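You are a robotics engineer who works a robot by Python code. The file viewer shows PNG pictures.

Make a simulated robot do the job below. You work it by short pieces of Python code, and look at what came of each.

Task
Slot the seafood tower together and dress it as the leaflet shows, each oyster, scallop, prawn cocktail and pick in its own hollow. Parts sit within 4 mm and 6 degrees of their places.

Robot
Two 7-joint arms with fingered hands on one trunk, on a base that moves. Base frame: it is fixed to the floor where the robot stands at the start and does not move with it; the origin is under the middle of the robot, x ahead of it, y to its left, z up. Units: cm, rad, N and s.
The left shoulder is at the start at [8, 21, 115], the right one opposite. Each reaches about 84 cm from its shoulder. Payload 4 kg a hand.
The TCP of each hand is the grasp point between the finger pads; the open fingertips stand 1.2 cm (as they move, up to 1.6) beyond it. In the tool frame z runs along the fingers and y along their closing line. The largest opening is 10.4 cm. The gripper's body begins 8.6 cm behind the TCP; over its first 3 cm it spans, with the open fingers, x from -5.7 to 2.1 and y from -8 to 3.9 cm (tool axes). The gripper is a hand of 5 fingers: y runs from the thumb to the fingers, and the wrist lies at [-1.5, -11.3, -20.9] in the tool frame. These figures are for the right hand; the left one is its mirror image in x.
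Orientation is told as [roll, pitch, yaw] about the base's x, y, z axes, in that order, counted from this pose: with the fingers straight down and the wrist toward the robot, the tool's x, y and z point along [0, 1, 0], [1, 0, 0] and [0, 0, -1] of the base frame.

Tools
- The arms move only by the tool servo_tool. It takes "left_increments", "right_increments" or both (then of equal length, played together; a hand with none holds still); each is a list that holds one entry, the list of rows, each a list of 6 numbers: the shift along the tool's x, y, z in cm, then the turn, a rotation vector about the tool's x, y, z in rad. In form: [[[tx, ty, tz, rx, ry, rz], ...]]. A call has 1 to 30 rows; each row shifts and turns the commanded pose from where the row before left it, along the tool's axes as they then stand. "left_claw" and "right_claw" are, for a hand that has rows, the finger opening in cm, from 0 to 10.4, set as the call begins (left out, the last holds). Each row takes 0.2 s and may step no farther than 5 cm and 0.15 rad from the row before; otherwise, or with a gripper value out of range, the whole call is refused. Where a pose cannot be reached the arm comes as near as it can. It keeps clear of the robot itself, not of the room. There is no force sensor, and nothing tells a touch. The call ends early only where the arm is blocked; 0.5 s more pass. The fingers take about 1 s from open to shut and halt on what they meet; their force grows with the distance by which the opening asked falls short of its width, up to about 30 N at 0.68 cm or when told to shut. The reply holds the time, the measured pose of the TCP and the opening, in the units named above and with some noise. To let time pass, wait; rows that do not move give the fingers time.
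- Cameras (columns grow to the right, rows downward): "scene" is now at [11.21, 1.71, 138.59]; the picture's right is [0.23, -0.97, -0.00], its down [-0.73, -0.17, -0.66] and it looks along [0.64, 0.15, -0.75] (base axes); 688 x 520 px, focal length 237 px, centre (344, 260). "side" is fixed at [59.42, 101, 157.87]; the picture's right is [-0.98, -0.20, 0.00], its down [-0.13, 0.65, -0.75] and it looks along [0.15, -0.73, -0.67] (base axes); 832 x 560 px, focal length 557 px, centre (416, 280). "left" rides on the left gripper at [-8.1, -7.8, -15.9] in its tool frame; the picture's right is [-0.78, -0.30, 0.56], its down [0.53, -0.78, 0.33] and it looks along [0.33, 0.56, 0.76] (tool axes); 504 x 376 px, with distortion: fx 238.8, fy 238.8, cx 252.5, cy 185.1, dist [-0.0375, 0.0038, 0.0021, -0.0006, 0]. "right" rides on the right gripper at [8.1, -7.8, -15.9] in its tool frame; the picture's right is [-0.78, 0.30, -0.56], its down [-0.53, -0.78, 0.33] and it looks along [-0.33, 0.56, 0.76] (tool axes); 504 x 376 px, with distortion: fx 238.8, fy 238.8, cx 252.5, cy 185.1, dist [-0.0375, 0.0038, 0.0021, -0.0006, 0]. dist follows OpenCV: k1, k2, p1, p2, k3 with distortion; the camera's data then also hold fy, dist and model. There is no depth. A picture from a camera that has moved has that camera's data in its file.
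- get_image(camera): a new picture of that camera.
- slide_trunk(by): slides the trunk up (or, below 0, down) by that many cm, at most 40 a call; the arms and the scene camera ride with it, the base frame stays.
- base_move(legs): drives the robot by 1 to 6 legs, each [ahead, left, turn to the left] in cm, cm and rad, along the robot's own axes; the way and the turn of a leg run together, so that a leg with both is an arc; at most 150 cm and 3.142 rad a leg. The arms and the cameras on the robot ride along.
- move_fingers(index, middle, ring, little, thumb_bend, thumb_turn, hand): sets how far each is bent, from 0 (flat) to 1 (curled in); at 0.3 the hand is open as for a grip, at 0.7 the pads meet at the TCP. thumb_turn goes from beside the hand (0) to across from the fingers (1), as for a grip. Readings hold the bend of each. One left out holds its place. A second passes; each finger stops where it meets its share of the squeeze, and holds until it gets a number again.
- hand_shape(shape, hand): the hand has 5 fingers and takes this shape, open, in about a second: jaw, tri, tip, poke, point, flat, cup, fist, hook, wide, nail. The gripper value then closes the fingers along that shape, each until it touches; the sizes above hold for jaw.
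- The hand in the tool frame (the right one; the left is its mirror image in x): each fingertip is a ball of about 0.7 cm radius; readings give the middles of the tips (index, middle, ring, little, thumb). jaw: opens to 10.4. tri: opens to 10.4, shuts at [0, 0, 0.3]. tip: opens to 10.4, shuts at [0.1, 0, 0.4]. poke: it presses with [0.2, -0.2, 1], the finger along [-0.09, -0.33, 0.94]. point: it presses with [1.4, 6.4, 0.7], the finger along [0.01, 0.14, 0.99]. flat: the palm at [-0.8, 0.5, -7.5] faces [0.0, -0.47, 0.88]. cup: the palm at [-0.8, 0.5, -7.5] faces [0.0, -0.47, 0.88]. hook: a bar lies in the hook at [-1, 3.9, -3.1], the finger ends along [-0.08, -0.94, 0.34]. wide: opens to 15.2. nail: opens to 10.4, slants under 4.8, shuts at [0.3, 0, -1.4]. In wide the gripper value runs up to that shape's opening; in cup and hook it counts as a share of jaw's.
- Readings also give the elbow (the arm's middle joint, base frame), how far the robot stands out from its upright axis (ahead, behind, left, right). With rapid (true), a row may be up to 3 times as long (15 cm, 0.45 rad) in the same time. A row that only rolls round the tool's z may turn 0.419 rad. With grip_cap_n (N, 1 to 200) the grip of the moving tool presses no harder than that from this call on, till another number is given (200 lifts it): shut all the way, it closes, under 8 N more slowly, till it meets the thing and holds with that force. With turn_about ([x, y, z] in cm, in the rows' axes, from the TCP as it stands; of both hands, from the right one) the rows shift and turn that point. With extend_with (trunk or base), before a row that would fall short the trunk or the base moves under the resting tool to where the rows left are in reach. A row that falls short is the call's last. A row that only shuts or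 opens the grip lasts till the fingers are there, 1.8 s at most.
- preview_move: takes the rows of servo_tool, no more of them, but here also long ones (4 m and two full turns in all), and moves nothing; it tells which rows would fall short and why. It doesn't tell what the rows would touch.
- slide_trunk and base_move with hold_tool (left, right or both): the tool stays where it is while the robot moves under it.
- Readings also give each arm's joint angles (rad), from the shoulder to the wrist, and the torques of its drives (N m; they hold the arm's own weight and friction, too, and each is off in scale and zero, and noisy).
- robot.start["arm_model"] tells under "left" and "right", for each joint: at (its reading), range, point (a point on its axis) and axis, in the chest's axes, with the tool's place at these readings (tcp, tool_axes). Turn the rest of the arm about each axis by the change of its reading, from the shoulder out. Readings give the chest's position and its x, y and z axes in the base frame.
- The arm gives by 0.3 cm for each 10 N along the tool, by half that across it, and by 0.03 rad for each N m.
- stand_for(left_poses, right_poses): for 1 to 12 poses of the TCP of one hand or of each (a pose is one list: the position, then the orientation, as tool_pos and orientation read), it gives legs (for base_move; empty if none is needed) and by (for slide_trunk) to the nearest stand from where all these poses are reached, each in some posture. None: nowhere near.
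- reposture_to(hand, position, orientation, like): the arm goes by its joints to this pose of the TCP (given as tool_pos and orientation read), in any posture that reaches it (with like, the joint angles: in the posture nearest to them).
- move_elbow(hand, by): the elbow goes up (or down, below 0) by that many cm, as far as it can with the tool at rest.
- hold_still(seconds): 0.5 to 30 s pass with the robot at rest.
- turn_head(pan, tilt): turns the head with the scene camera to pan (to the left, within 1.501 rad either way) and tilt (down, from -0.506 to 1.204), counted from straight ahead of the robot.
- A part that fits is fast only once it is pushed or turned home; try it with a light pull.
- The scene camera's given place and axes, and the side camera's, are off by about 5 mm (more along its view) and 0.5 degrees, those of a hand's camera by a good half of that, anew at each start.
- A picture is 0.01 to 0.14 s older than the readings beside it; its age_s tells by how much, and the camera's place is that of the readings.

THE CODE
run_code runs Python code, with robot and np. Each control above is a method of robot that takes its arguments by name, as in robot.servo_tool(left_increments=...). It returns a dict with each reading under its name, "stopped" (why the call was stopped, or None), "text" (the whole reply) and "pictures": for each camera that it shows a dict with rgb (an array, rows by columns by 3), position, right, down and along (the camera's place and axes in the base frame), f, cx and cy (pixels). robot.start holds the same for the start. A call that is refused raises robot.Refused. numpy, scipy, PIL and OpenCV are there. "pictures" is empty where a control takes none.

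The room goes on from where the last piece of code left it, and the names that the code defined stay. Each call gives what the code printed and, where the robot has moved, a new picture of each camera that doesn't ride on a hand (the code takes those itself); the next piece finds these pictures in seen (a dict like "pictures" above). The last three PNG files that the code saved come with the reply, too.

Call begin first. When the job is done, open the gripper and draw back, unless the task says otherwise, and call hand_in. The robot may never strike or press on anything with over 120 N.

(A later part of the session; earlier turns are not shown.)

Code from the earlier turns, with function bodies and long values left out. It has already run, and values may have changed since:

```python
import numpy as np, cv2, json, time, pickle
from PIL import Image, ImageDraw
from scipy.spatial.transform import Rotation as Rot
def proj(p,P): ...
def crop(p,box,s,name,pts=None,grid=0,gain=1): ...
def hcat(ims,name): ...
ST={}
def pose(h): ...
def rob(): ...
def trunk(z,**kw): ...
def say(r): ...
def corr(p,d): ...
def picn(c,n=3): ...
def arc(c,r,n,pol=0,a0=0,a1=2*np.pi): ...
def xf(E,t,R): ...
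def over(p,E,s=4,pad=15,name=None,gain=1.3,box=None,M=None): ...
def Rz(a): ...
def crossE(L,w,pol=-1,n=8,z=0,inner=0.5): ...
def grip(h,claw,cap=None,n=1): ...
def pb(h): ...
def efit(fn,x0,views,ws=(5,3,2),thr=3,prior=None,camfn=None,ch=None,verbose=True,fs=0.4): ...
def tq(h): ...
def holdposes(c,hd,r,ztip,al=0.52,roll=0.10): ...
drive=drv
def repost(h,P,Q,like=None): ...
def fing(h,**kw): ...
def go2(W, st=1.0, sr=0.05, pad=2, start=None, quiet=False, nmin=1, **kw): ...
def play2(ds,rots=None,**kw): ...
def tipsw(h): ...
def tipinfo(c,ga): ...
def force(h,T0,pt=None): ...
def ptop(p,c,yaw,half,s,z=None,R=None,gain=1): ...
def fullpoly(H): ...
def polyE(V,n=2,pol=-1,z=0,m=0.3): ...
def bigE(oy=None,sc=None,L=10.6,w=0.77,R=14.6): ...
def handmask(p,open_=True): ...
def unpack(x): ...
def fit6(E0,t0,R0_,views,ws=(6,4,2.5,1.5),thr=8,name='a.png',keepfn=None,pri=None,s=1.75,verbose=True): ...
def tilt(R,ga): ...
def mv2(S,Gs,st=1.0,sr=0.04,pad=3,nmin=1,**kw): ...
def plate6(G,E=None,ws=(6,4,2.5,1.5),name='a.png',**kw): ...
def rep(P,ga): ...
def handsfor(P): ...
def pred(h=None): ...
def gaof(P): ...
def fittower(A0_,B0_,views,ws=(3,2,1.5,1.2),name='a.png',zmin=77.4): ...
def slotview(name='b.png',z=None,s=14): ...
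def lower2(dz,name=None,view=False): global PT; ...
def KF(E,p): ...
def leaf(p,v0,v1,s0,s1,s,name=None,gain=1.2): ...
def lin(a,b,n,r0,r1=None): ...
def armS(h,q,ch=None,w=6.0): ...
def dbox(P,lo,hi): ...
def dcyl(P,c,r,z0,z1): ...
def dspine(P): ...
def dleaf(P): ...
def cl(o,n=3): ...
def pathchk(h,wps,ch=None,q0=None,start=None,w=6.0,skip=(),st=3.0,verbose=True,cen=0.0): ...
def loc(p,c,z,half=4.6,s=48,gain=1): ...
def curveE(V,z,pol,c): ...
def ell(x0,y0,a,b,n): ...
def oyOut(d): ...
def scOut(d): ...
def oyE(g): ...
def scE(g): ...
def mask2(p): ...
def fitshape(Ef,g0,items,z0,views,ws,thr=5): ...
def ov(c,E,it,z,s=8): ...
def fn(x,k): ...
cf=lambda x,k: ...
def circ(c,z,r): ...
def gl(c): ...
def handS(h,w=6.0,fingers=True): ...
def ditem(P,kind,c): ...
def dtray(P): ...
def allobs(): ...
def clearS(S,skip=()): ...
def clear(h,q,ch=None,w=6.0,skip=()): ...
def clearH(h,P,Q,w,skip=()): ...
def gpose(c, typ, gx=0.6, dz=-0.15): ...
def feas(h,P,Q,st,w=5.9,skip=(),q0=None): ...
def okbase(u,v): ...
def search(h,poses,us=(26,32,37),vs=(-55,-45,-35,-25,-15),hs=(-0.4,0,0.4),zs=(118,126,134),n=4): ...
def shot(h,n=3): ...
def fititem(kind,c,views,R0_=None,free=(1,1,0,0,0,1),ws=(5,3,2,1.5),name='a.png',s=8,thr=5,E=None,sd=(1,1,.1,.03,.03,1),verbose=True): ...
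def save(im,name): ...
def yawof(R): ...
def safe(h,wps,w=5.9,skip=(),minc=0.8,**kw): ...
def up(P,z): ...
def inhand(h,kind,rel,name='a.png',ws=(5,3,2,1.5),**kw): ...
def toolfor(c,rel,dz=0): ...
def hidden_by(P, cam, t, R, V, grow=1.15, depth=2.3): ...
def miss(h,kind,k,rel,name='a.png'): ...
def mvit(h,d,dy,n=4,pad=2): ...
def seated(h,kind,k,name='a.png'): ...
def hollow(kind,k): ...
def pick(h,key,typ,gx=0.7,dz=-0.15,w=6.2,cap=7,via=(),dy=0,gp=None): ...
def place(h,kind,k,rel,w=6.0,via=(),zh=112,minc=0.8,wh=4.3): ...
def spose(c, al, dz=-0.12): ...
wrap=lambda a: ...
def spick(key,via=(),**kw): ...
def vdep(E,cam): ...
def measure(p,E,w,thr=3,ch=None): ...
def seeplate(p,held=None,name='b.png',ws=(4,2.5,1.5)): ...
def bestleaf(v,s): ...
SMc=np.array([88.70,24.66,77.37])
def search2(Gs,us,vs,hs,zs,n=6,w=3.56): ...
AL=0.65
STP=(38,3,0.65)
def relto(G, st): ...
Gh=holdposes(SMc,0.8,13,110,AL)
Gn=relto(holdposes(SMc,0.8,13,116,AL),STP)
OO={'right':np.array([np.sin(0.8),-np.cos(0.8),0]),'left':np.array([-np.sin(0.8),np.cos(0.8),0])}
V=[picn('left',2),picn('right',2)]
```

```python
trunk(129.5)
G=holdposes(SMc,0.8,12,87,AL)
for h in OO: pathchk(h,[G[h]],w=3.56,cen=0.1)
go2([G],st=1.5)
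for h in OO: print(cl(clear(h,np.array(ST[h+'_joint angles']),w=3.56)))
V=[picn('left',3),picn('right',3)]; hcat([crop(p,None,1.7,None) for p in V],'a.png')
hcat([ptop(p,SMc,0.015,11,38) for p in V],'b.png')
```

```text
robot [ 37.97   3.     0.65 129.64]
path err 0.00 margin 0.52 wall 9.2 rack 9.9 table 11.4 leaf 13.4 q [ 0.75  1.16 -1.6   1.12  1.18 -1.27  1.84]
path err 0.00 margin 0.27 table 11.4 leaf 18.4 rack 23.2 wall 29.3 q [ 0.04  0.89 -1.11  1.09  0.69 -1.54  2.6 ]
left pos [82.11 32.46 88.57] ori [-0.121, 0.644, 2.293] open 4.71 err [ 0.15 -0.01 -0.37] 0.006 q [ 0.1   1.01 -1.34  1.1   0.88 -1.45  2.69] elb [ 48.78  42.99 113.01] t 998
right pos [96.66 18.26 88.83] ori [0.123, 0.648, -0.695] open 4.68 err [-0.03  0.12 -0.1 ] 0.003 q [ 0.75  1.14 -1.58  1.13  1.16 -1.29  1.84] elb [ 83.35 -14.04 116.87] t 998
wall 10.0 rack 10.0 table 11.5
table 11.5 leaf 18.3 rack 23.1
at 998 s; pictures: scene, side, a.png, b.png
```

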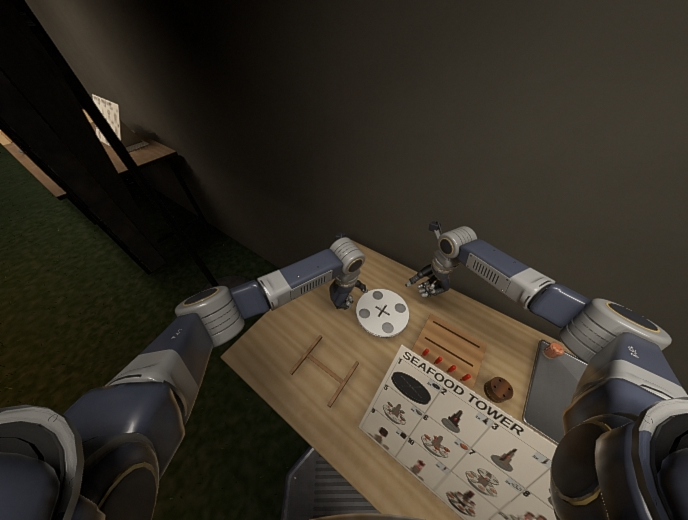

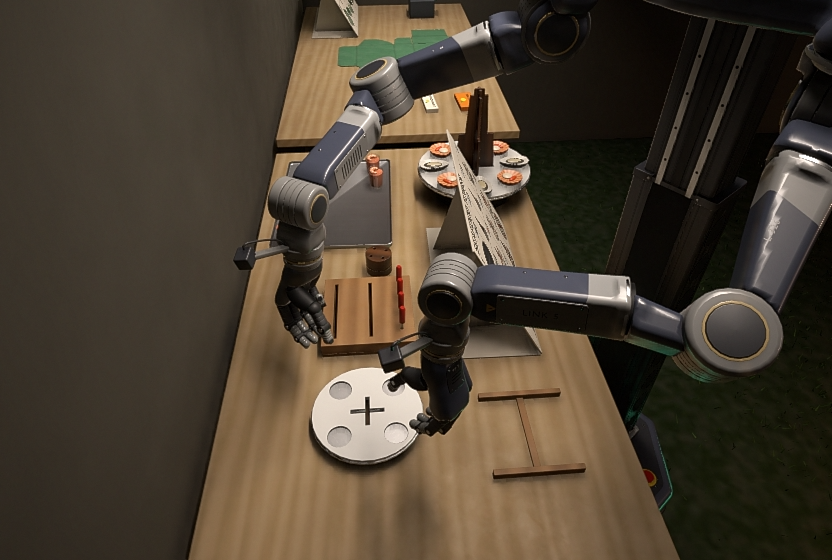

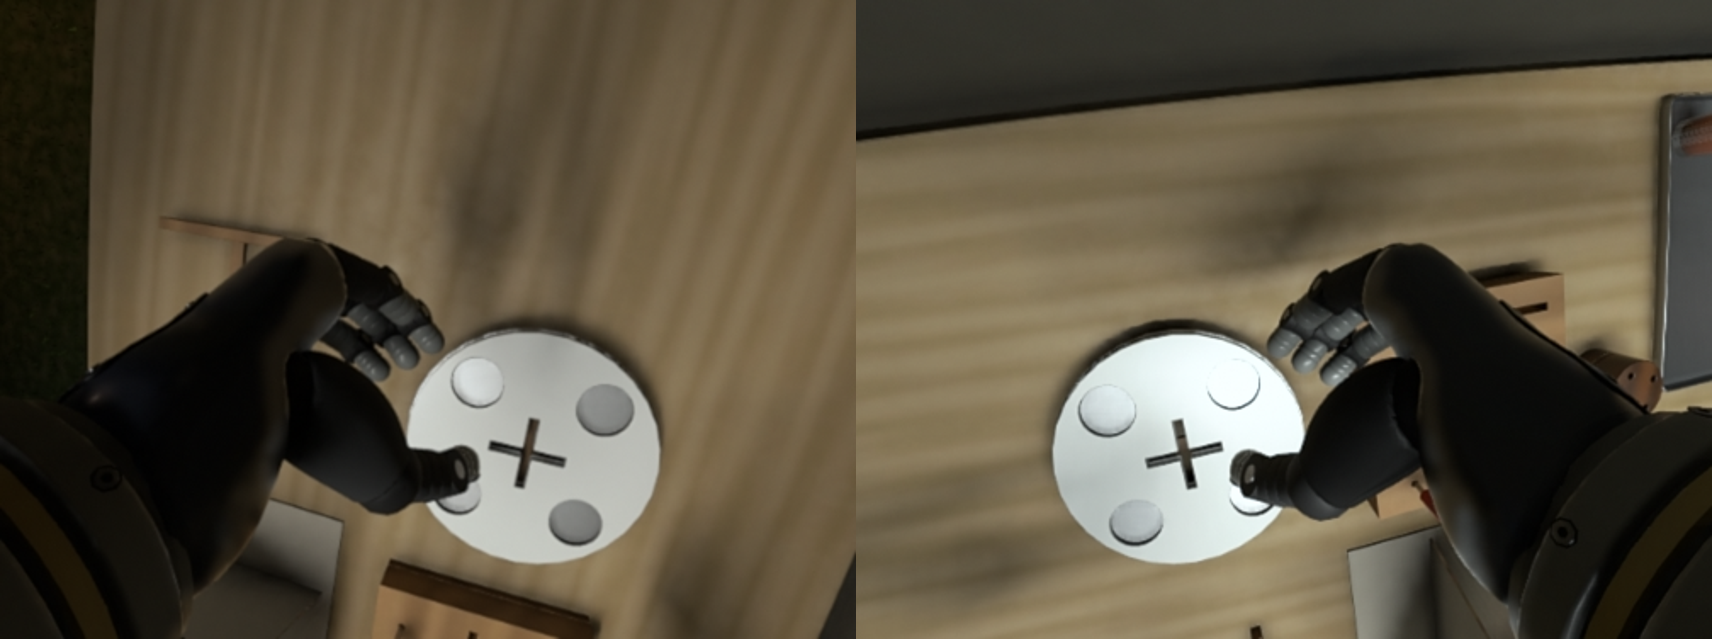

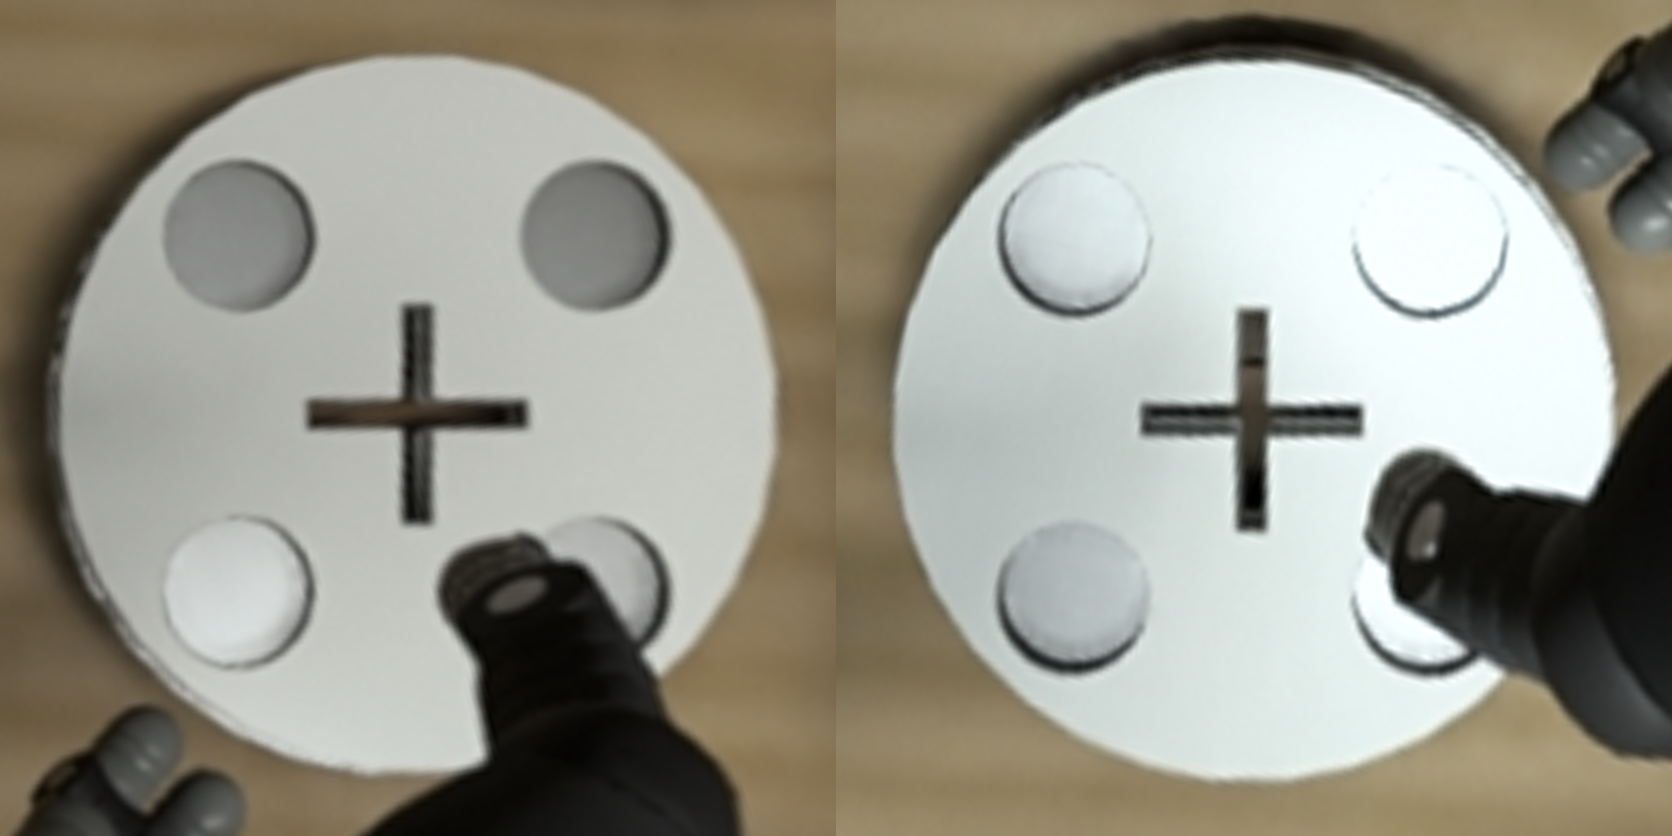

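```python
def smE(R=9.42,L=5.8,w=0.78,rh=6.65,a=2.0):
    return np.vstack([arc([0,0,0],R,72,-1),crossE(L,w,n=4)]+[arc([rh*np.cos(t),rh*np.sin(t),0],a,16,1) for t in np.pi/4+np.arange(4)*np.pi/2])
def handmask(p,open_=True):
    m=mask2(p); h=p['cam']; t,R=p['tool']; T=np.array(p['st'][h+'_fingertips']); q=proj(p,T[4]@R.T+t)[0]
    poly=np.array([[258,232],[300,205],[335,280],[275,308],[255,302],[q[0] if h=='right' else 504-q[0],q[1]+15],[q[0] if h=='right' else 504-q[0],q[1]-15],[250,262]]).astype(int)
    if h=='left': poly=np.c_[504-poly[:,0],poly[:,1]]
    cv2.fillPoly(m,[poly],0); return m
for p in V: p['mask']=handmask(p)
sig=np.tile([.045]*3+[.001]*3,2); cf=lambda x,k:corr(V[k],x[11+6*k:17+6*k])
x=efit(lambda x,k:xf(smE(*x[6:11]),x[:3],Rot.from_rotvec(x[3:6]).as_matrix()),np.r_[SMc,0,0,0.015,9.42,5.8,.78,6.65,2.0,np.zeros(12)],V,ws=(3,2,1.5),thr=8,camfn=cf,prior=lambda x:x[11:]/sig*0.6)
print(np.round(x[:11],3).tolist(),x[11:]/sig)
SE=smE(*x[6:11]); SMg=x[6:11].copy(); PS=(x[:3].copy(),Rot.from_rotvec(x[3:6]).as_matrix())
hcat([over(cf(x,k),xf(SE,*PS),4.5) for k in range(2)],'a.png')
hcat([Image.fromarray(p['rgb']*p['mask'][...,None]) for p in V],'b.png')
```

```text
fit n [151, 146] mad [0.13 0.11]
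[88.76, 24.714, 77.53, -0.001, 0.003, 0.012, 9.384, 5.782, 0.784, 6.591, 2.004] [-0.46  0.32 -0.29 -0.35 -0.38  0.32 -0.45 -0.33  0.29  0.38 -0.35 -0.01]
at 998 s; pictures: a.png, b.png
```

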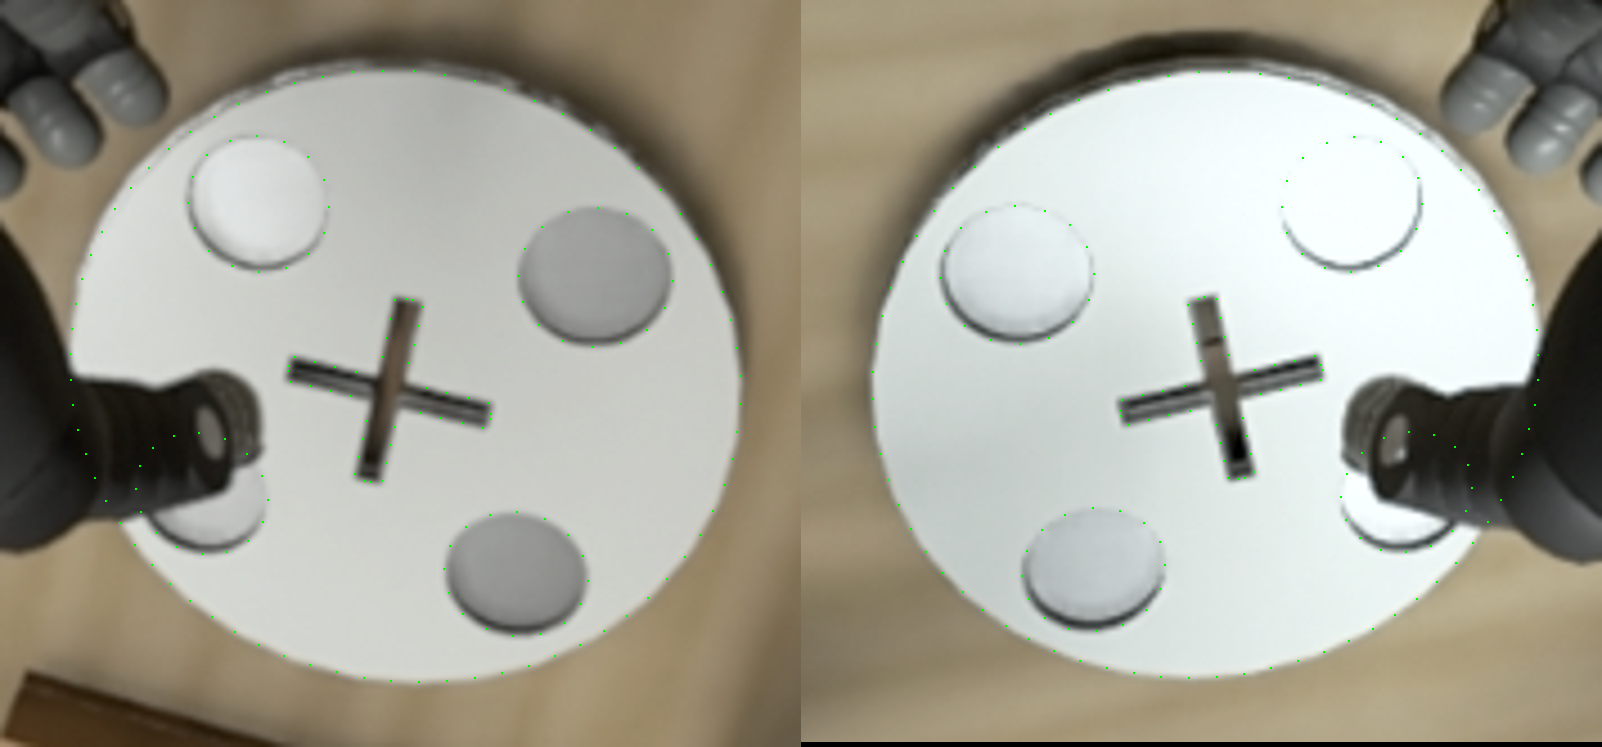

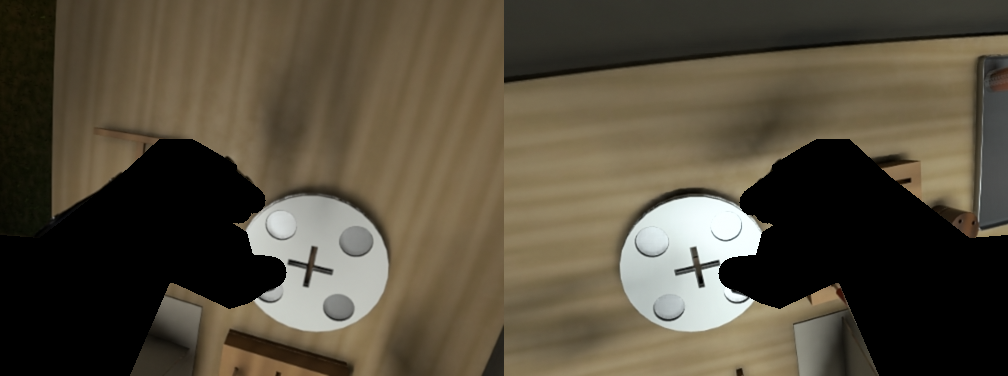

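```python
GA=0.012+np.pi/4; fwv=np.array([np.cos(GA),np.sin(GA),0])
OO={'right':np.array([np.sin(GA),-np.cos(GA),0]),'left':np.array([-np.sin(GA),np.cos(GA),0])}
TIP={h:list(np.array(ST[h+'_fingertips'])[1]) for h in OO}; RO=0.035
def hp(c,r,z): return holdposes(np.array(c)-0.2*fwv,GA,r,z,AL,RO)
G=hp(PS[0],10.6,78.6)
for h in OO: pathchk(h,[G[h],hp(PS[0],10.6,75.7)[h]],w=3.56,cen=0.1)
go2([G],st=0.8)
PS=plate6(PS,E=SE,ws=(4,2.5,1.5)); tipinfo(PS[0],GA)
for h in OO: print(cl(clear(h,np.array(ST[h+'_joint angles']),w=3.56)))
ps=picn('side',2); crop(ps,(260,290,500,500),5,'b.png',gain=1.4)
```

```text
path err 0.00 margin 0.69 table 0.1 rack 1.6 leaf 8.5 wall 9.8 q [ 0.54  0.96 -1.52  0.73  1.1  -1.12  1.7 ]
path err 0.00 margin 0.38 table 0.1 leaf 16.1 rack 19.2 wall 27.4 q [-0.16  0.86 -1.07  0.62  0.75 -1.22  2.46]
left pos [83.02 31.57 80.4 ] ori [-0.052, 0.646, 2.341] open 4.71 err [ 0.03 -0.   -0.04] 0.008 q [-0.06  0.93 -1.29  0.76  0.89 -1.26  2.57] elb [ 50.05  39.1  111.16] t 1001
right pos [95.61 19.26 80.2 ] ori [0.048, 0.65, -0.742] open 4.68 err [-0.01  0.05 -0.29] 0.004 q [ 0.6   1.01 -1.58  0.85  1.14 -1.17  1.76] elb [ 82.18  -9.7  113.81] t 1001
fit n [142, 132] mad [0.15 0.17]
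pose [88.78 24.73 77.44] rot [-0.0011, 0.0018, 0.0123] cam [0.51 0.51]
left r [10.85 10.65 11.3  11.76  5.84] fw [ 1.46 -0.21 -1.87 -2.66  0.74] z [78.67 78.58 78.71 85.76 82.45] tq [-0.24 12.16  3.7   2.55 -0.37  0.13 -0.04]
right r [10.68 10.67 11.05 11.67  5.76] fw [ 1.54 -0.16 -1.83 -2.66  0.75] z [78.45 78.38 78.52 85.66 82.21] tq [-0.4  14.    2.69  3.82 -0.26  0.21 -0.2 ]
table 3.0 rack 3.1 wall 10.2
table 3.2 leaf 16.7 rack 19.8
at 1001 s; pictures: scene, side, a.png, b.png
```

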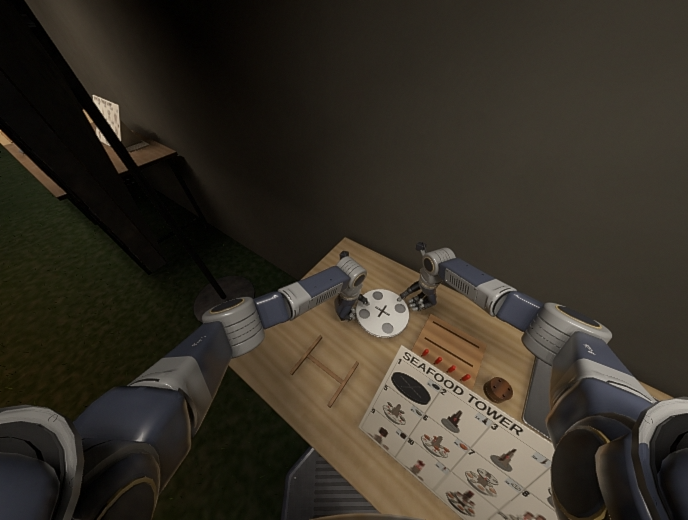

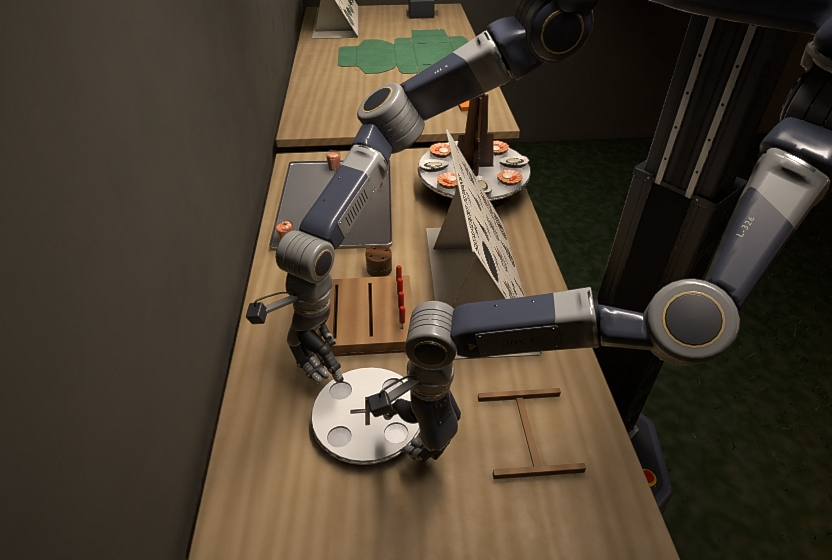

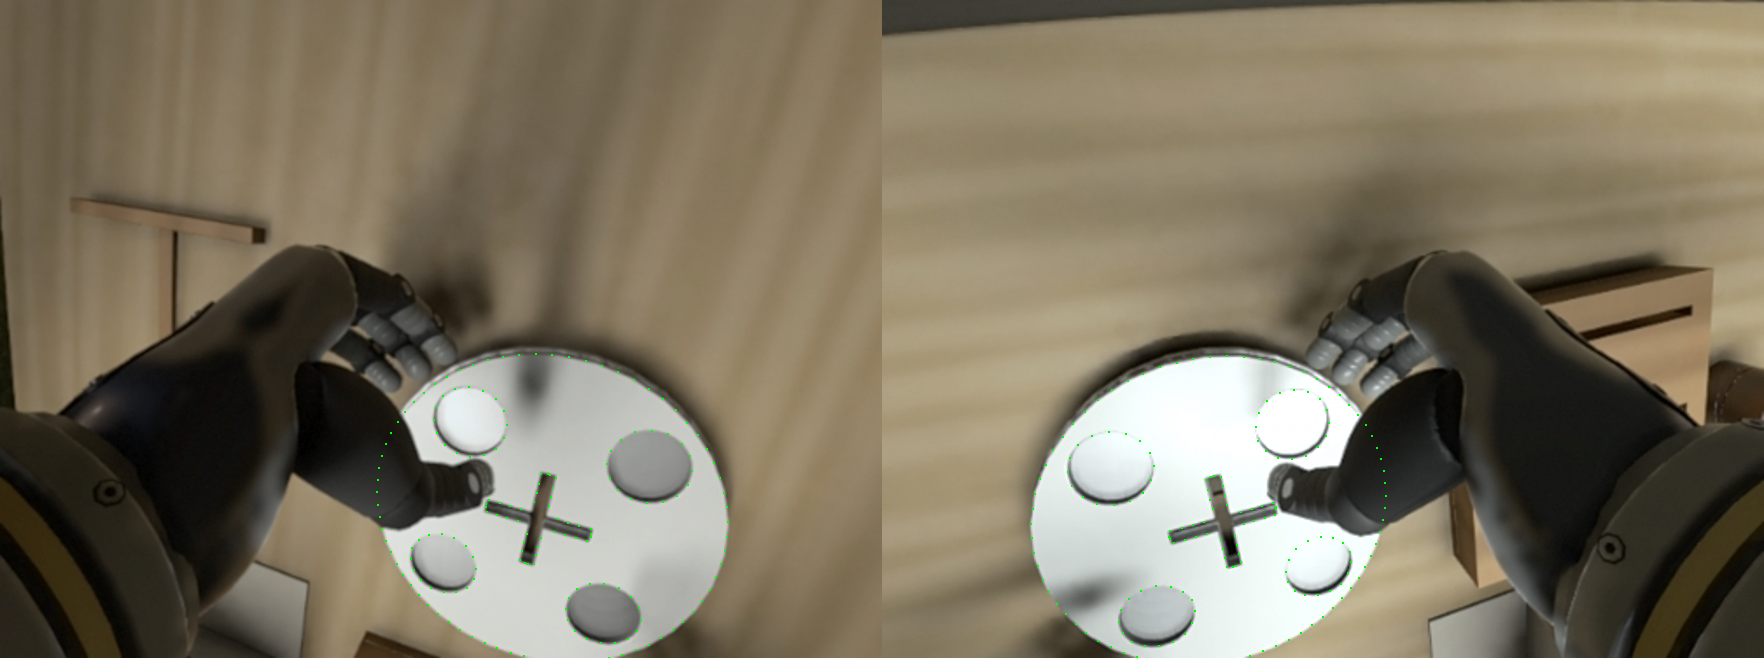

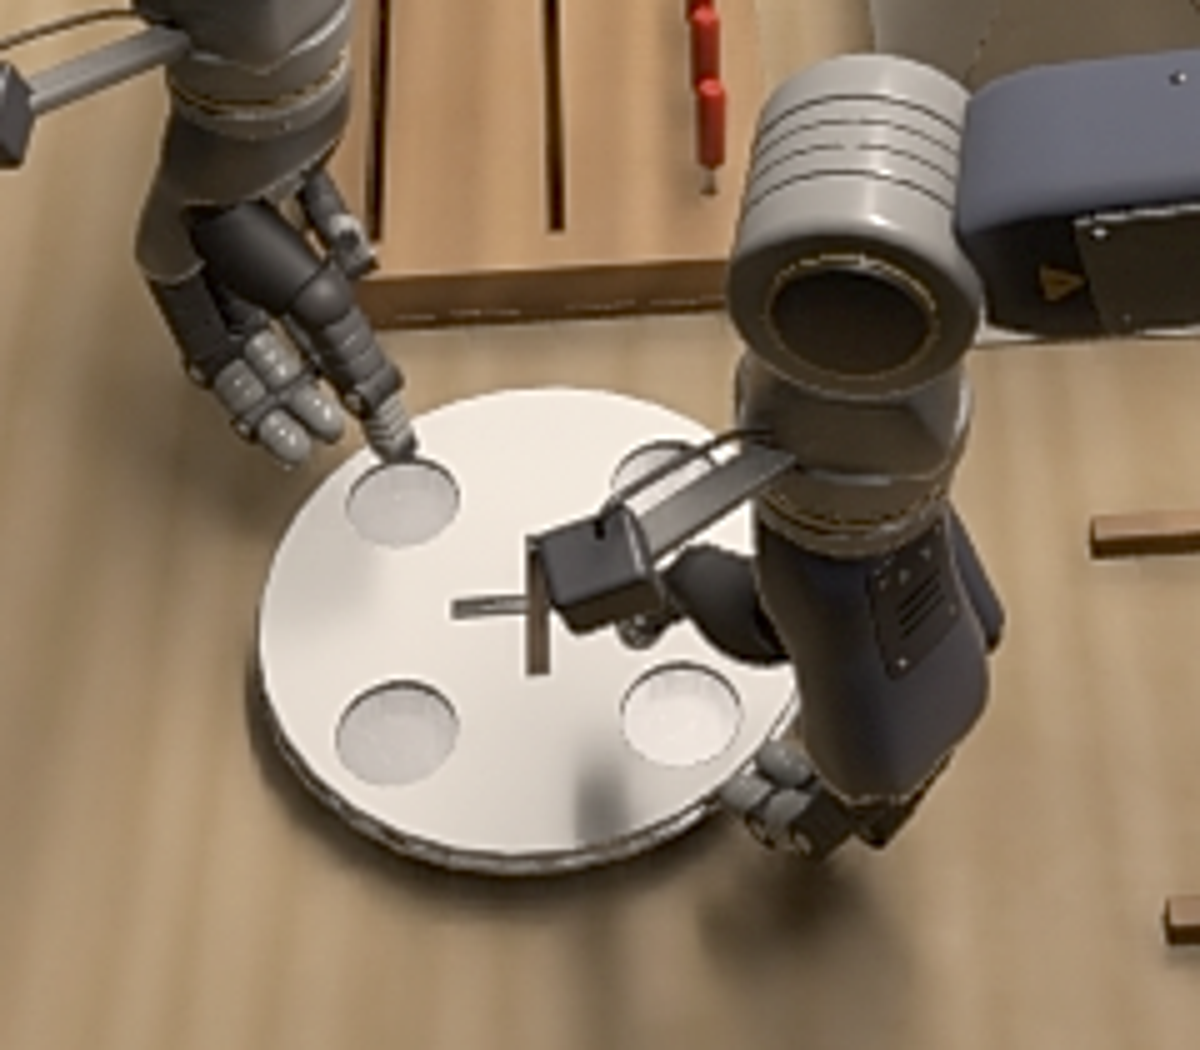

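```python
PS=(np.array([88.77,24.72,77.5]),Rz(0.012))
go2([hp(PS[0],10.55,76.3)],st=0.4,quiet=True); tipinfo(PS[0],GA); T0={h:tq(h) for h in OO}
go2([hp(PS[0],10.4,75.68)],st=0.2,quiet=True,pad=3); tipinfo(PS[0],GA)
P=plate6(PS,E=SE,ws=(3,2,1.5)); rep(P,GA)
```

```text
left r [10.83 10.63 11.28 11.76  5.85] fw [ 1.47 -0.2  -1.86 -2.56  0.8 ] z [76.39 76.33 76.48 83.53 80.21] tq [-0.07 12.71  3.69  2.73 -0.24  0.1  -0.01]
right r [10.45 10.44 10.85 11.47  5.53] fw [ 1.47 -0.24 -1.91 -2.74  0.67] z [76.57 76.5  76.64 83.78 80.33] tq [-0.27 13.57  2.86  2.9  -0.11  0.17 -0.32]
left r [10.49 10.41 10.94 11.43  5.49] fw [ 1.54 -0.04 -1.78 -2.56  0.78] z [75.85 75.75 75.9  82.94 79.65] tq [-0.24 11.53  3.08  2.18 -0.14 -0.11 -0.02]
right r [10.33 10.18 10.74 11.35  5.41] fw [ 1.42 -0.4  -1.96 -2.73  0.65] z [75.76 75.69 75.86 83.   79.52] tq [-0.1  12.31  1.99  2.14 -0.25 -0.12 -0.28]
fit n [123, 115] mad [0.15 0.24]
pose [88.79 24.74 77.43] rot [-0.0022, 0.0012, 0.0114] cam [0.4  0.49]
pitch(front up) -0.002 roll(left up) -0.001
  right r [10.32 10.18 10.74 11.36  5.4 ] fw [ 1.39 -0.42 -1.98 -2.77  0.62] dz [-1.67 -1.75 -1.58  5.56  2.09] bend [0.56, 0.56, 0.56, 0.95, 0.55] F [ 0.01 -0.84 -3.1 ]
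  left r [10.48 10.42 10.95 11.44  5.49] fw [ 1.52 -0.06 -1.81 -2.6   0.75] dz [-1.57 -1.67 -1.52  5.52  2.23] bend [0.56, 0.56, 0.56, 0.95, 0.55] F [-0.45 -0.1  -2.24]
at 1005 s; pictures: scene, side, a.png
```

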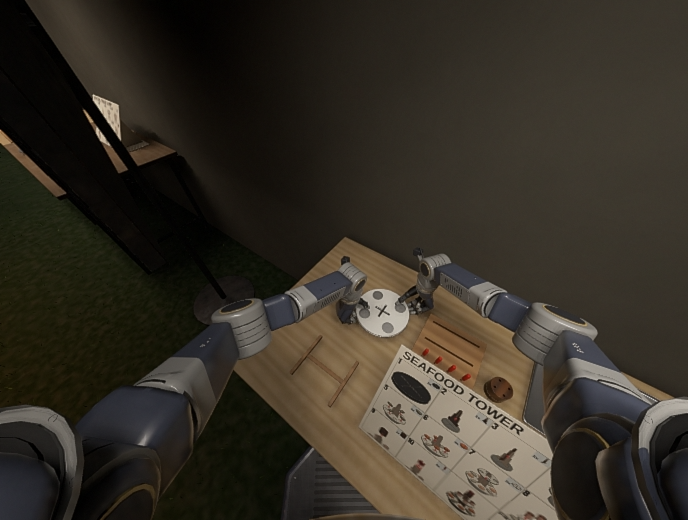

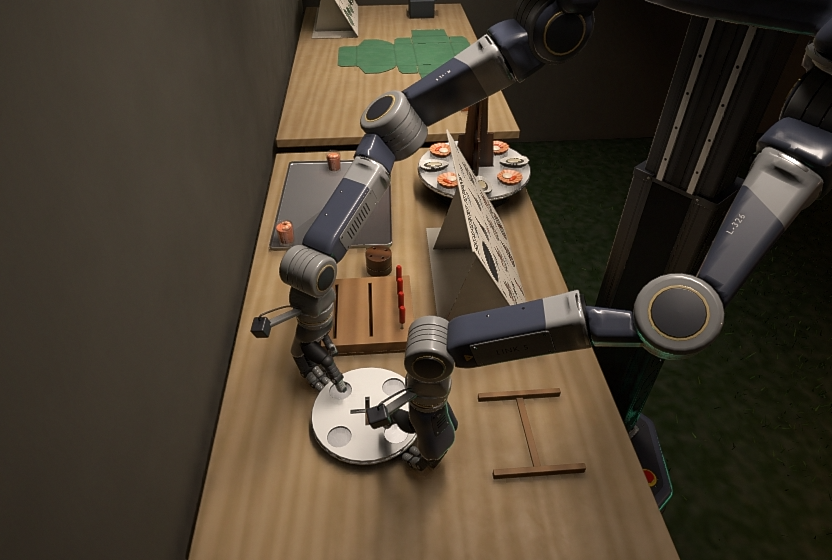

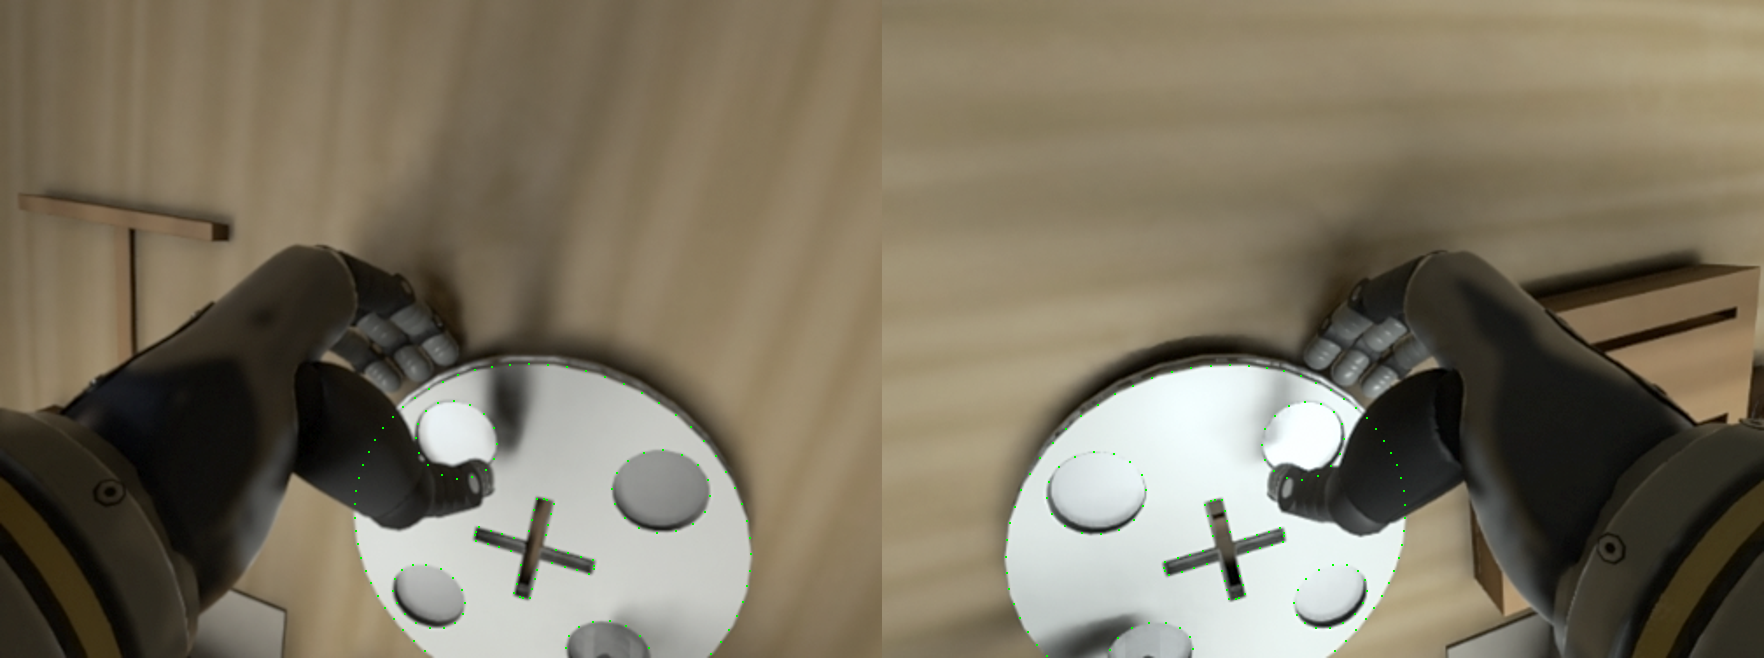

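```python
def inw(h,d,dz=0,f=0): return list(-OO[h]*d+[0,0,dz]+f*fwv)
play2({'right':[inw('right',0.1,-0.04,0.08)]*2+[inw('right',0.2)]*3+[[0,0,0]]*2,'left':[inw('left',0.21,-0.08,-0.06)]*2+[inw('left',0.2)]*3+[[0,0,0]]*2})
P=plate6(PS,E=SE,ws=(4,2.5,1.5)); rep(P,GA)
```

```text
fit n [120, 108] mad [0.15 0.21]
pose [88.79 24.76 77.49] rot [-0.0029, 0.0, 0.0121] cam [0.98 1.03]
pitch(front up) -0.002 roll(left up) -0.002
  right r [ 9.61  9.36 10.   10.63  4.7 ] fw [ 1.49 -0.11 -1.89 -2.65  0.73] dz [-1.75 -1.71 -1.65  5.5   2.02] bend [0.56, 0.57, 0.56, 0.95, 0.55] F [-0.07  2.18 -1.72]
  left r [ 9.8   9.65 10.28 10.71  4.77] fw [ 1.48 -0.24 -1.84 -2.62  0.72] dz [-1.66 -1.68 -1.61  5.44  2.08] bend [0.56, 0.57, 0.56, 0.95, 0.55] F [ 2.19 -2.01 -4.44]
at 1006 s; pictures: scene, side, a.png
```

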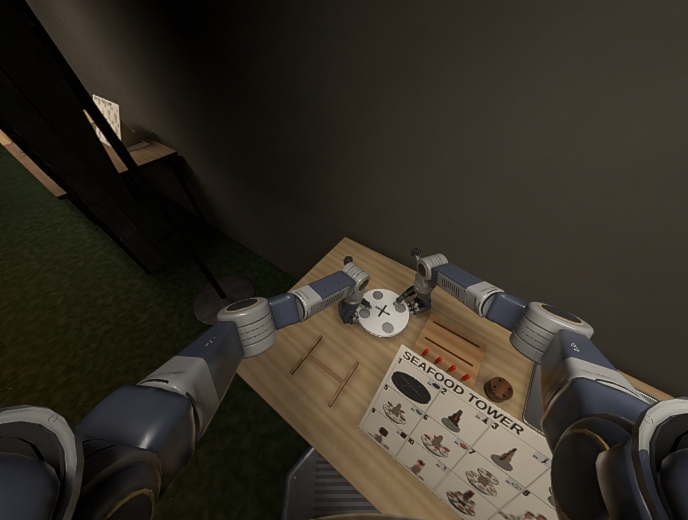

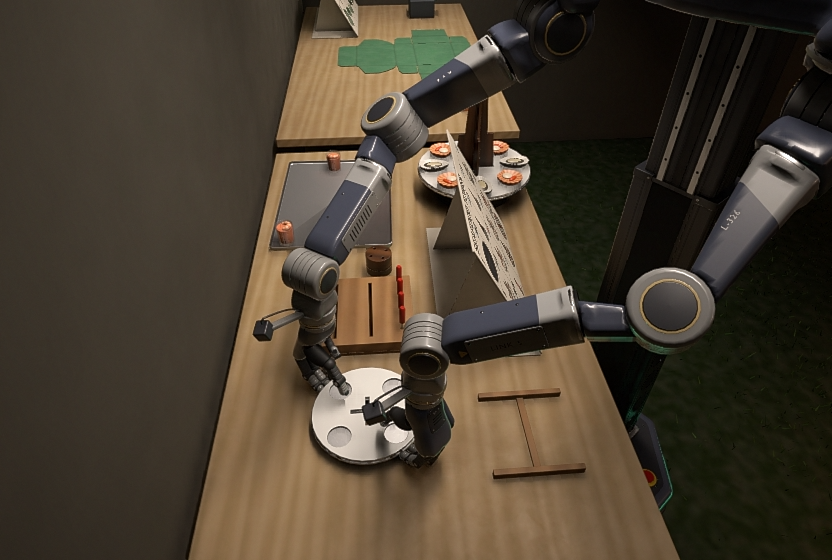

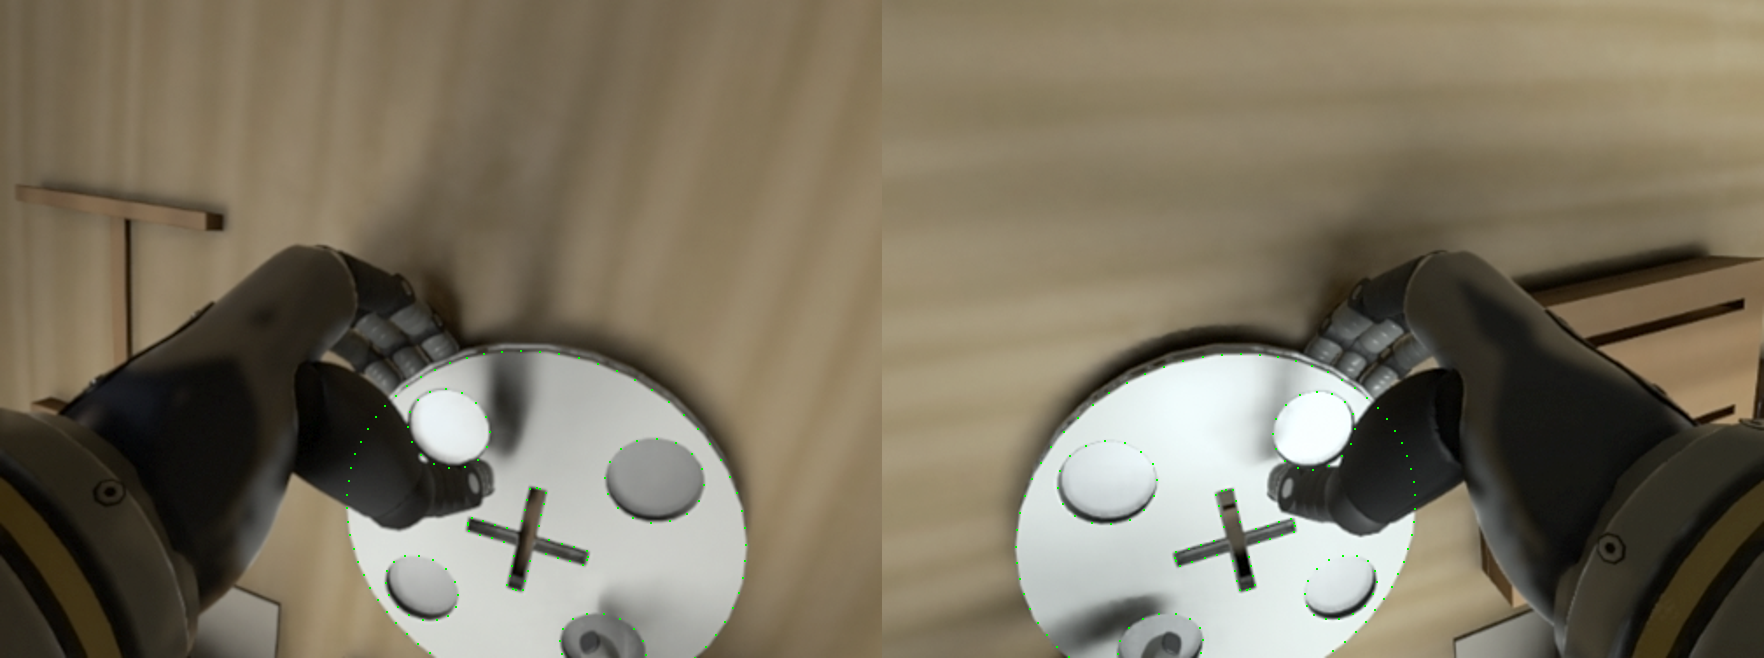

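```python
play2({'right':[inw('right',0.15,0.03)]*5+[[0,0,0]]*2,'left':[inw('left',0.2,0.04)]*5+[[0,0,0]]*2})
P=plate6(P,E=SE,ws=(4,2.5,1.5)); rep(P,GA)
```

```text
fit n [116, 109] mad [0.16 0.22]
pose [88.96 24.38 77.67] rot [0.015, -0.0177, 0.0283] cam [0.45 0.44]
pitch(front up) 0.023 roll(left up) -0.002
  right r [8.68 8.12 9.   9.5  3.73] fw [ 1.8   0.29 -1.75 -2.2   1.1 ] dz [-2.03 -1.83 -1.96  5.38  1.85] bend [0.55, 0.58, 0.54, 0.95, 0.55] F [-0.08  0.46  1.68]
  left r [9.11 8.92 9.35 9.94 4.05] fw [ 1.77 -0.19 -1.96 -2.39  0.88] dz [-1.97 -1.87 -1.71  5.36  1.97] bend [0.55, 0.57, 0.56, 0.95, 0.55] F [ 1.15 -0.75 -0.46]
at 1008 s; pictures: scene, side, a.png
```

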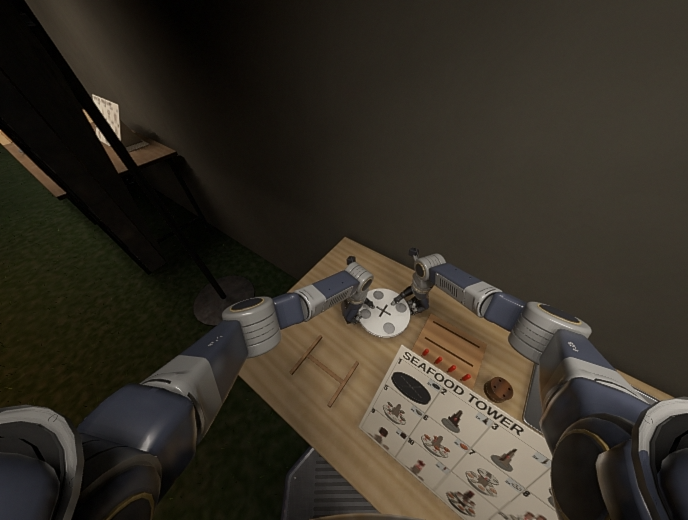

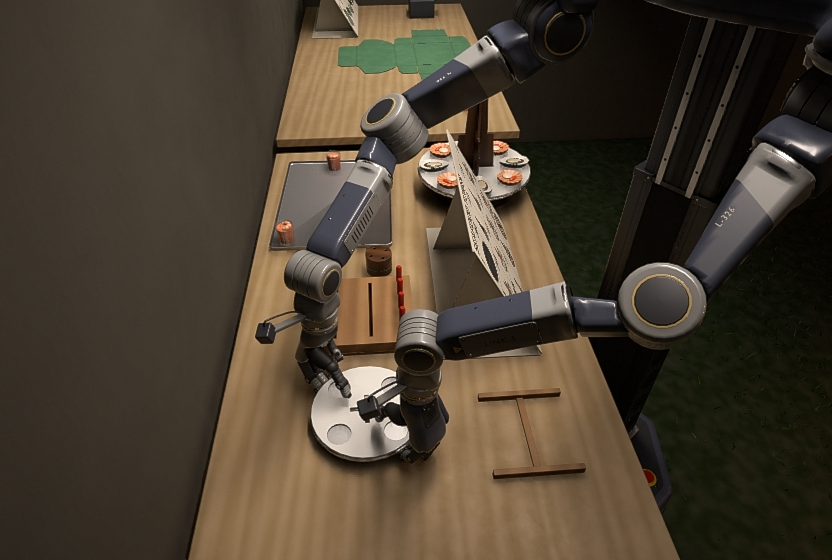

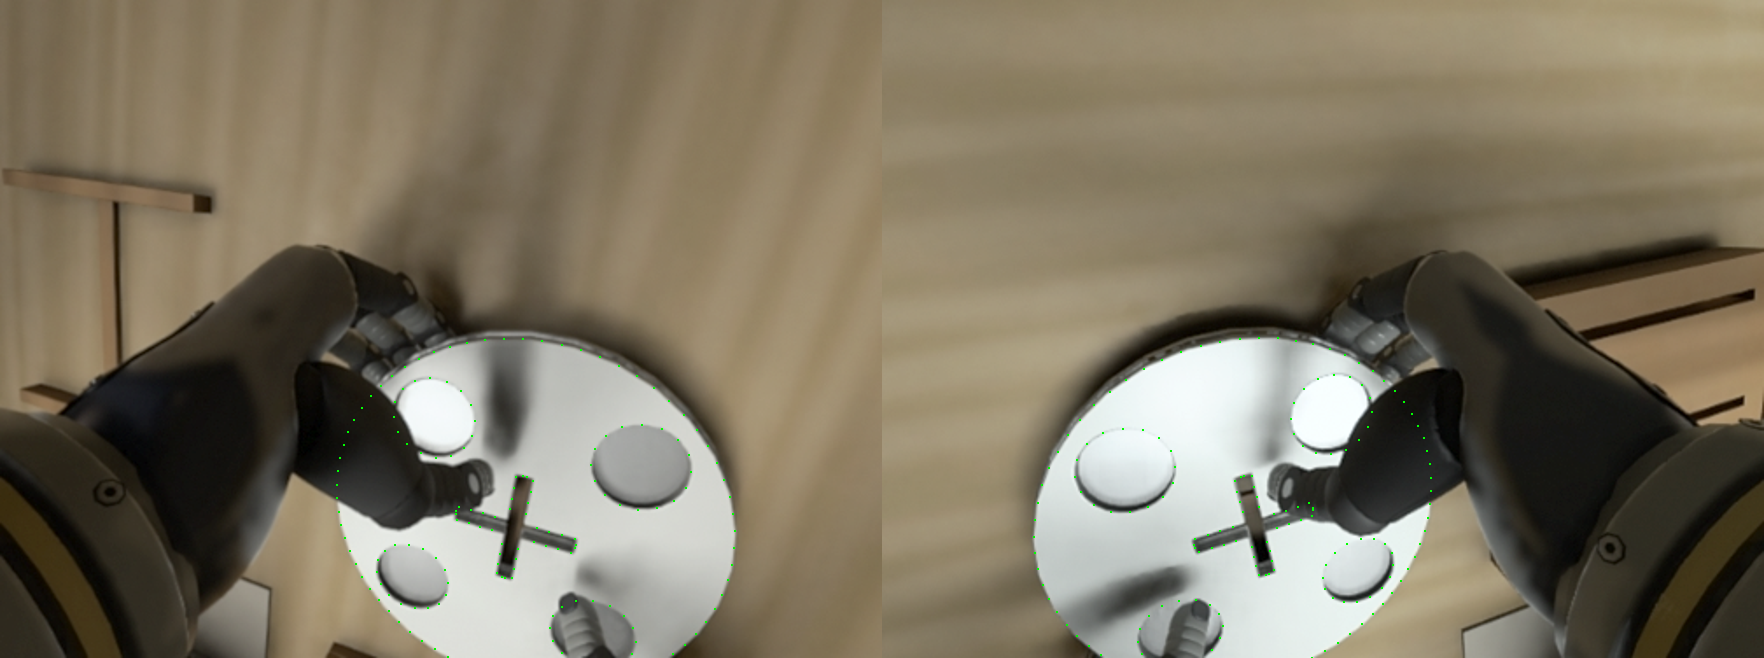

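```python
play2({'right':[inw('right',0.0,0.01)]*3+[[0,0,0]]*2,'left':[inw('left',0.14,0.0)]*3+[[0,0,0]]*2})
P=plate6(P,E=SE,ws=(4,2.5,1.5)); rep(P,GA)
for tb in(0.56,):
    for h in OO: say(robot.move_fingers(thumb_bend=tb,hand=h))
    P=plate6(P,E=SE,ws=(4,2.5,1.5)); rep(P,GA)
```

```text
fit n [115, 106] mad [0.16 0.19]
pose [88.87 23.86 77.84] rot [0.0257, -0.0371, 0.068] cam [0.29 0.29]
pitch(front up) 0.045 roll(left up) -0.006
  right r [8.38 7.86 8.59 9.12 3.67] fw [ 2.31  0.73 -1.14 -1.61  1.61] dz [-2.15 -2.06 -1.84  5.19  1.61] bend [0.57, 0.58, 0.57, 0.95, 0.55] F [-1.82  2.03  2.08]
  left r [8.85 8.74 9.18 9.67 4.02] fw [ 1.93  0.15 -1.37 -1.88  1.31] dz [-1.98 -1.92 -1.75  5.33  1.87] bend [0.57, 0.57, 0.56, 0.95, 0.55] F [ 1.78 -1.43  1.04]
fit n [119, 109] mad [0.18 0.22]
pose [88.77 23.59 77.75] rot [0.024, -0.0295, 0.0767] cam [1.26 1.27]
pitch(front up) 0.038 roll(left up) -0.001
  right r [8.58 7.85 8.56 8.96 4.55] fw [ 2.36  0.98 -0.91 -1.39  1.92] dz [-2.19 -1.98 -1.88  5.36  1.17] bend [0.55, 0.57, 0.54, 0.95, 0.55] F [-1.12 -0.53  1.64]
  left r [9.11 8.78 8.95 9.73 5.14] fw [ 2.26  0.29 -1.26 -1.72  1.51] dz [-1.7  -1.84 -1.56  5.41  1.33] bend [0.57, 0.57, 0.57, 0.95, 0.55] F [ 1.13 -0.65  0.91]
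at 1013 s; pictures: scene, side, a.png
```

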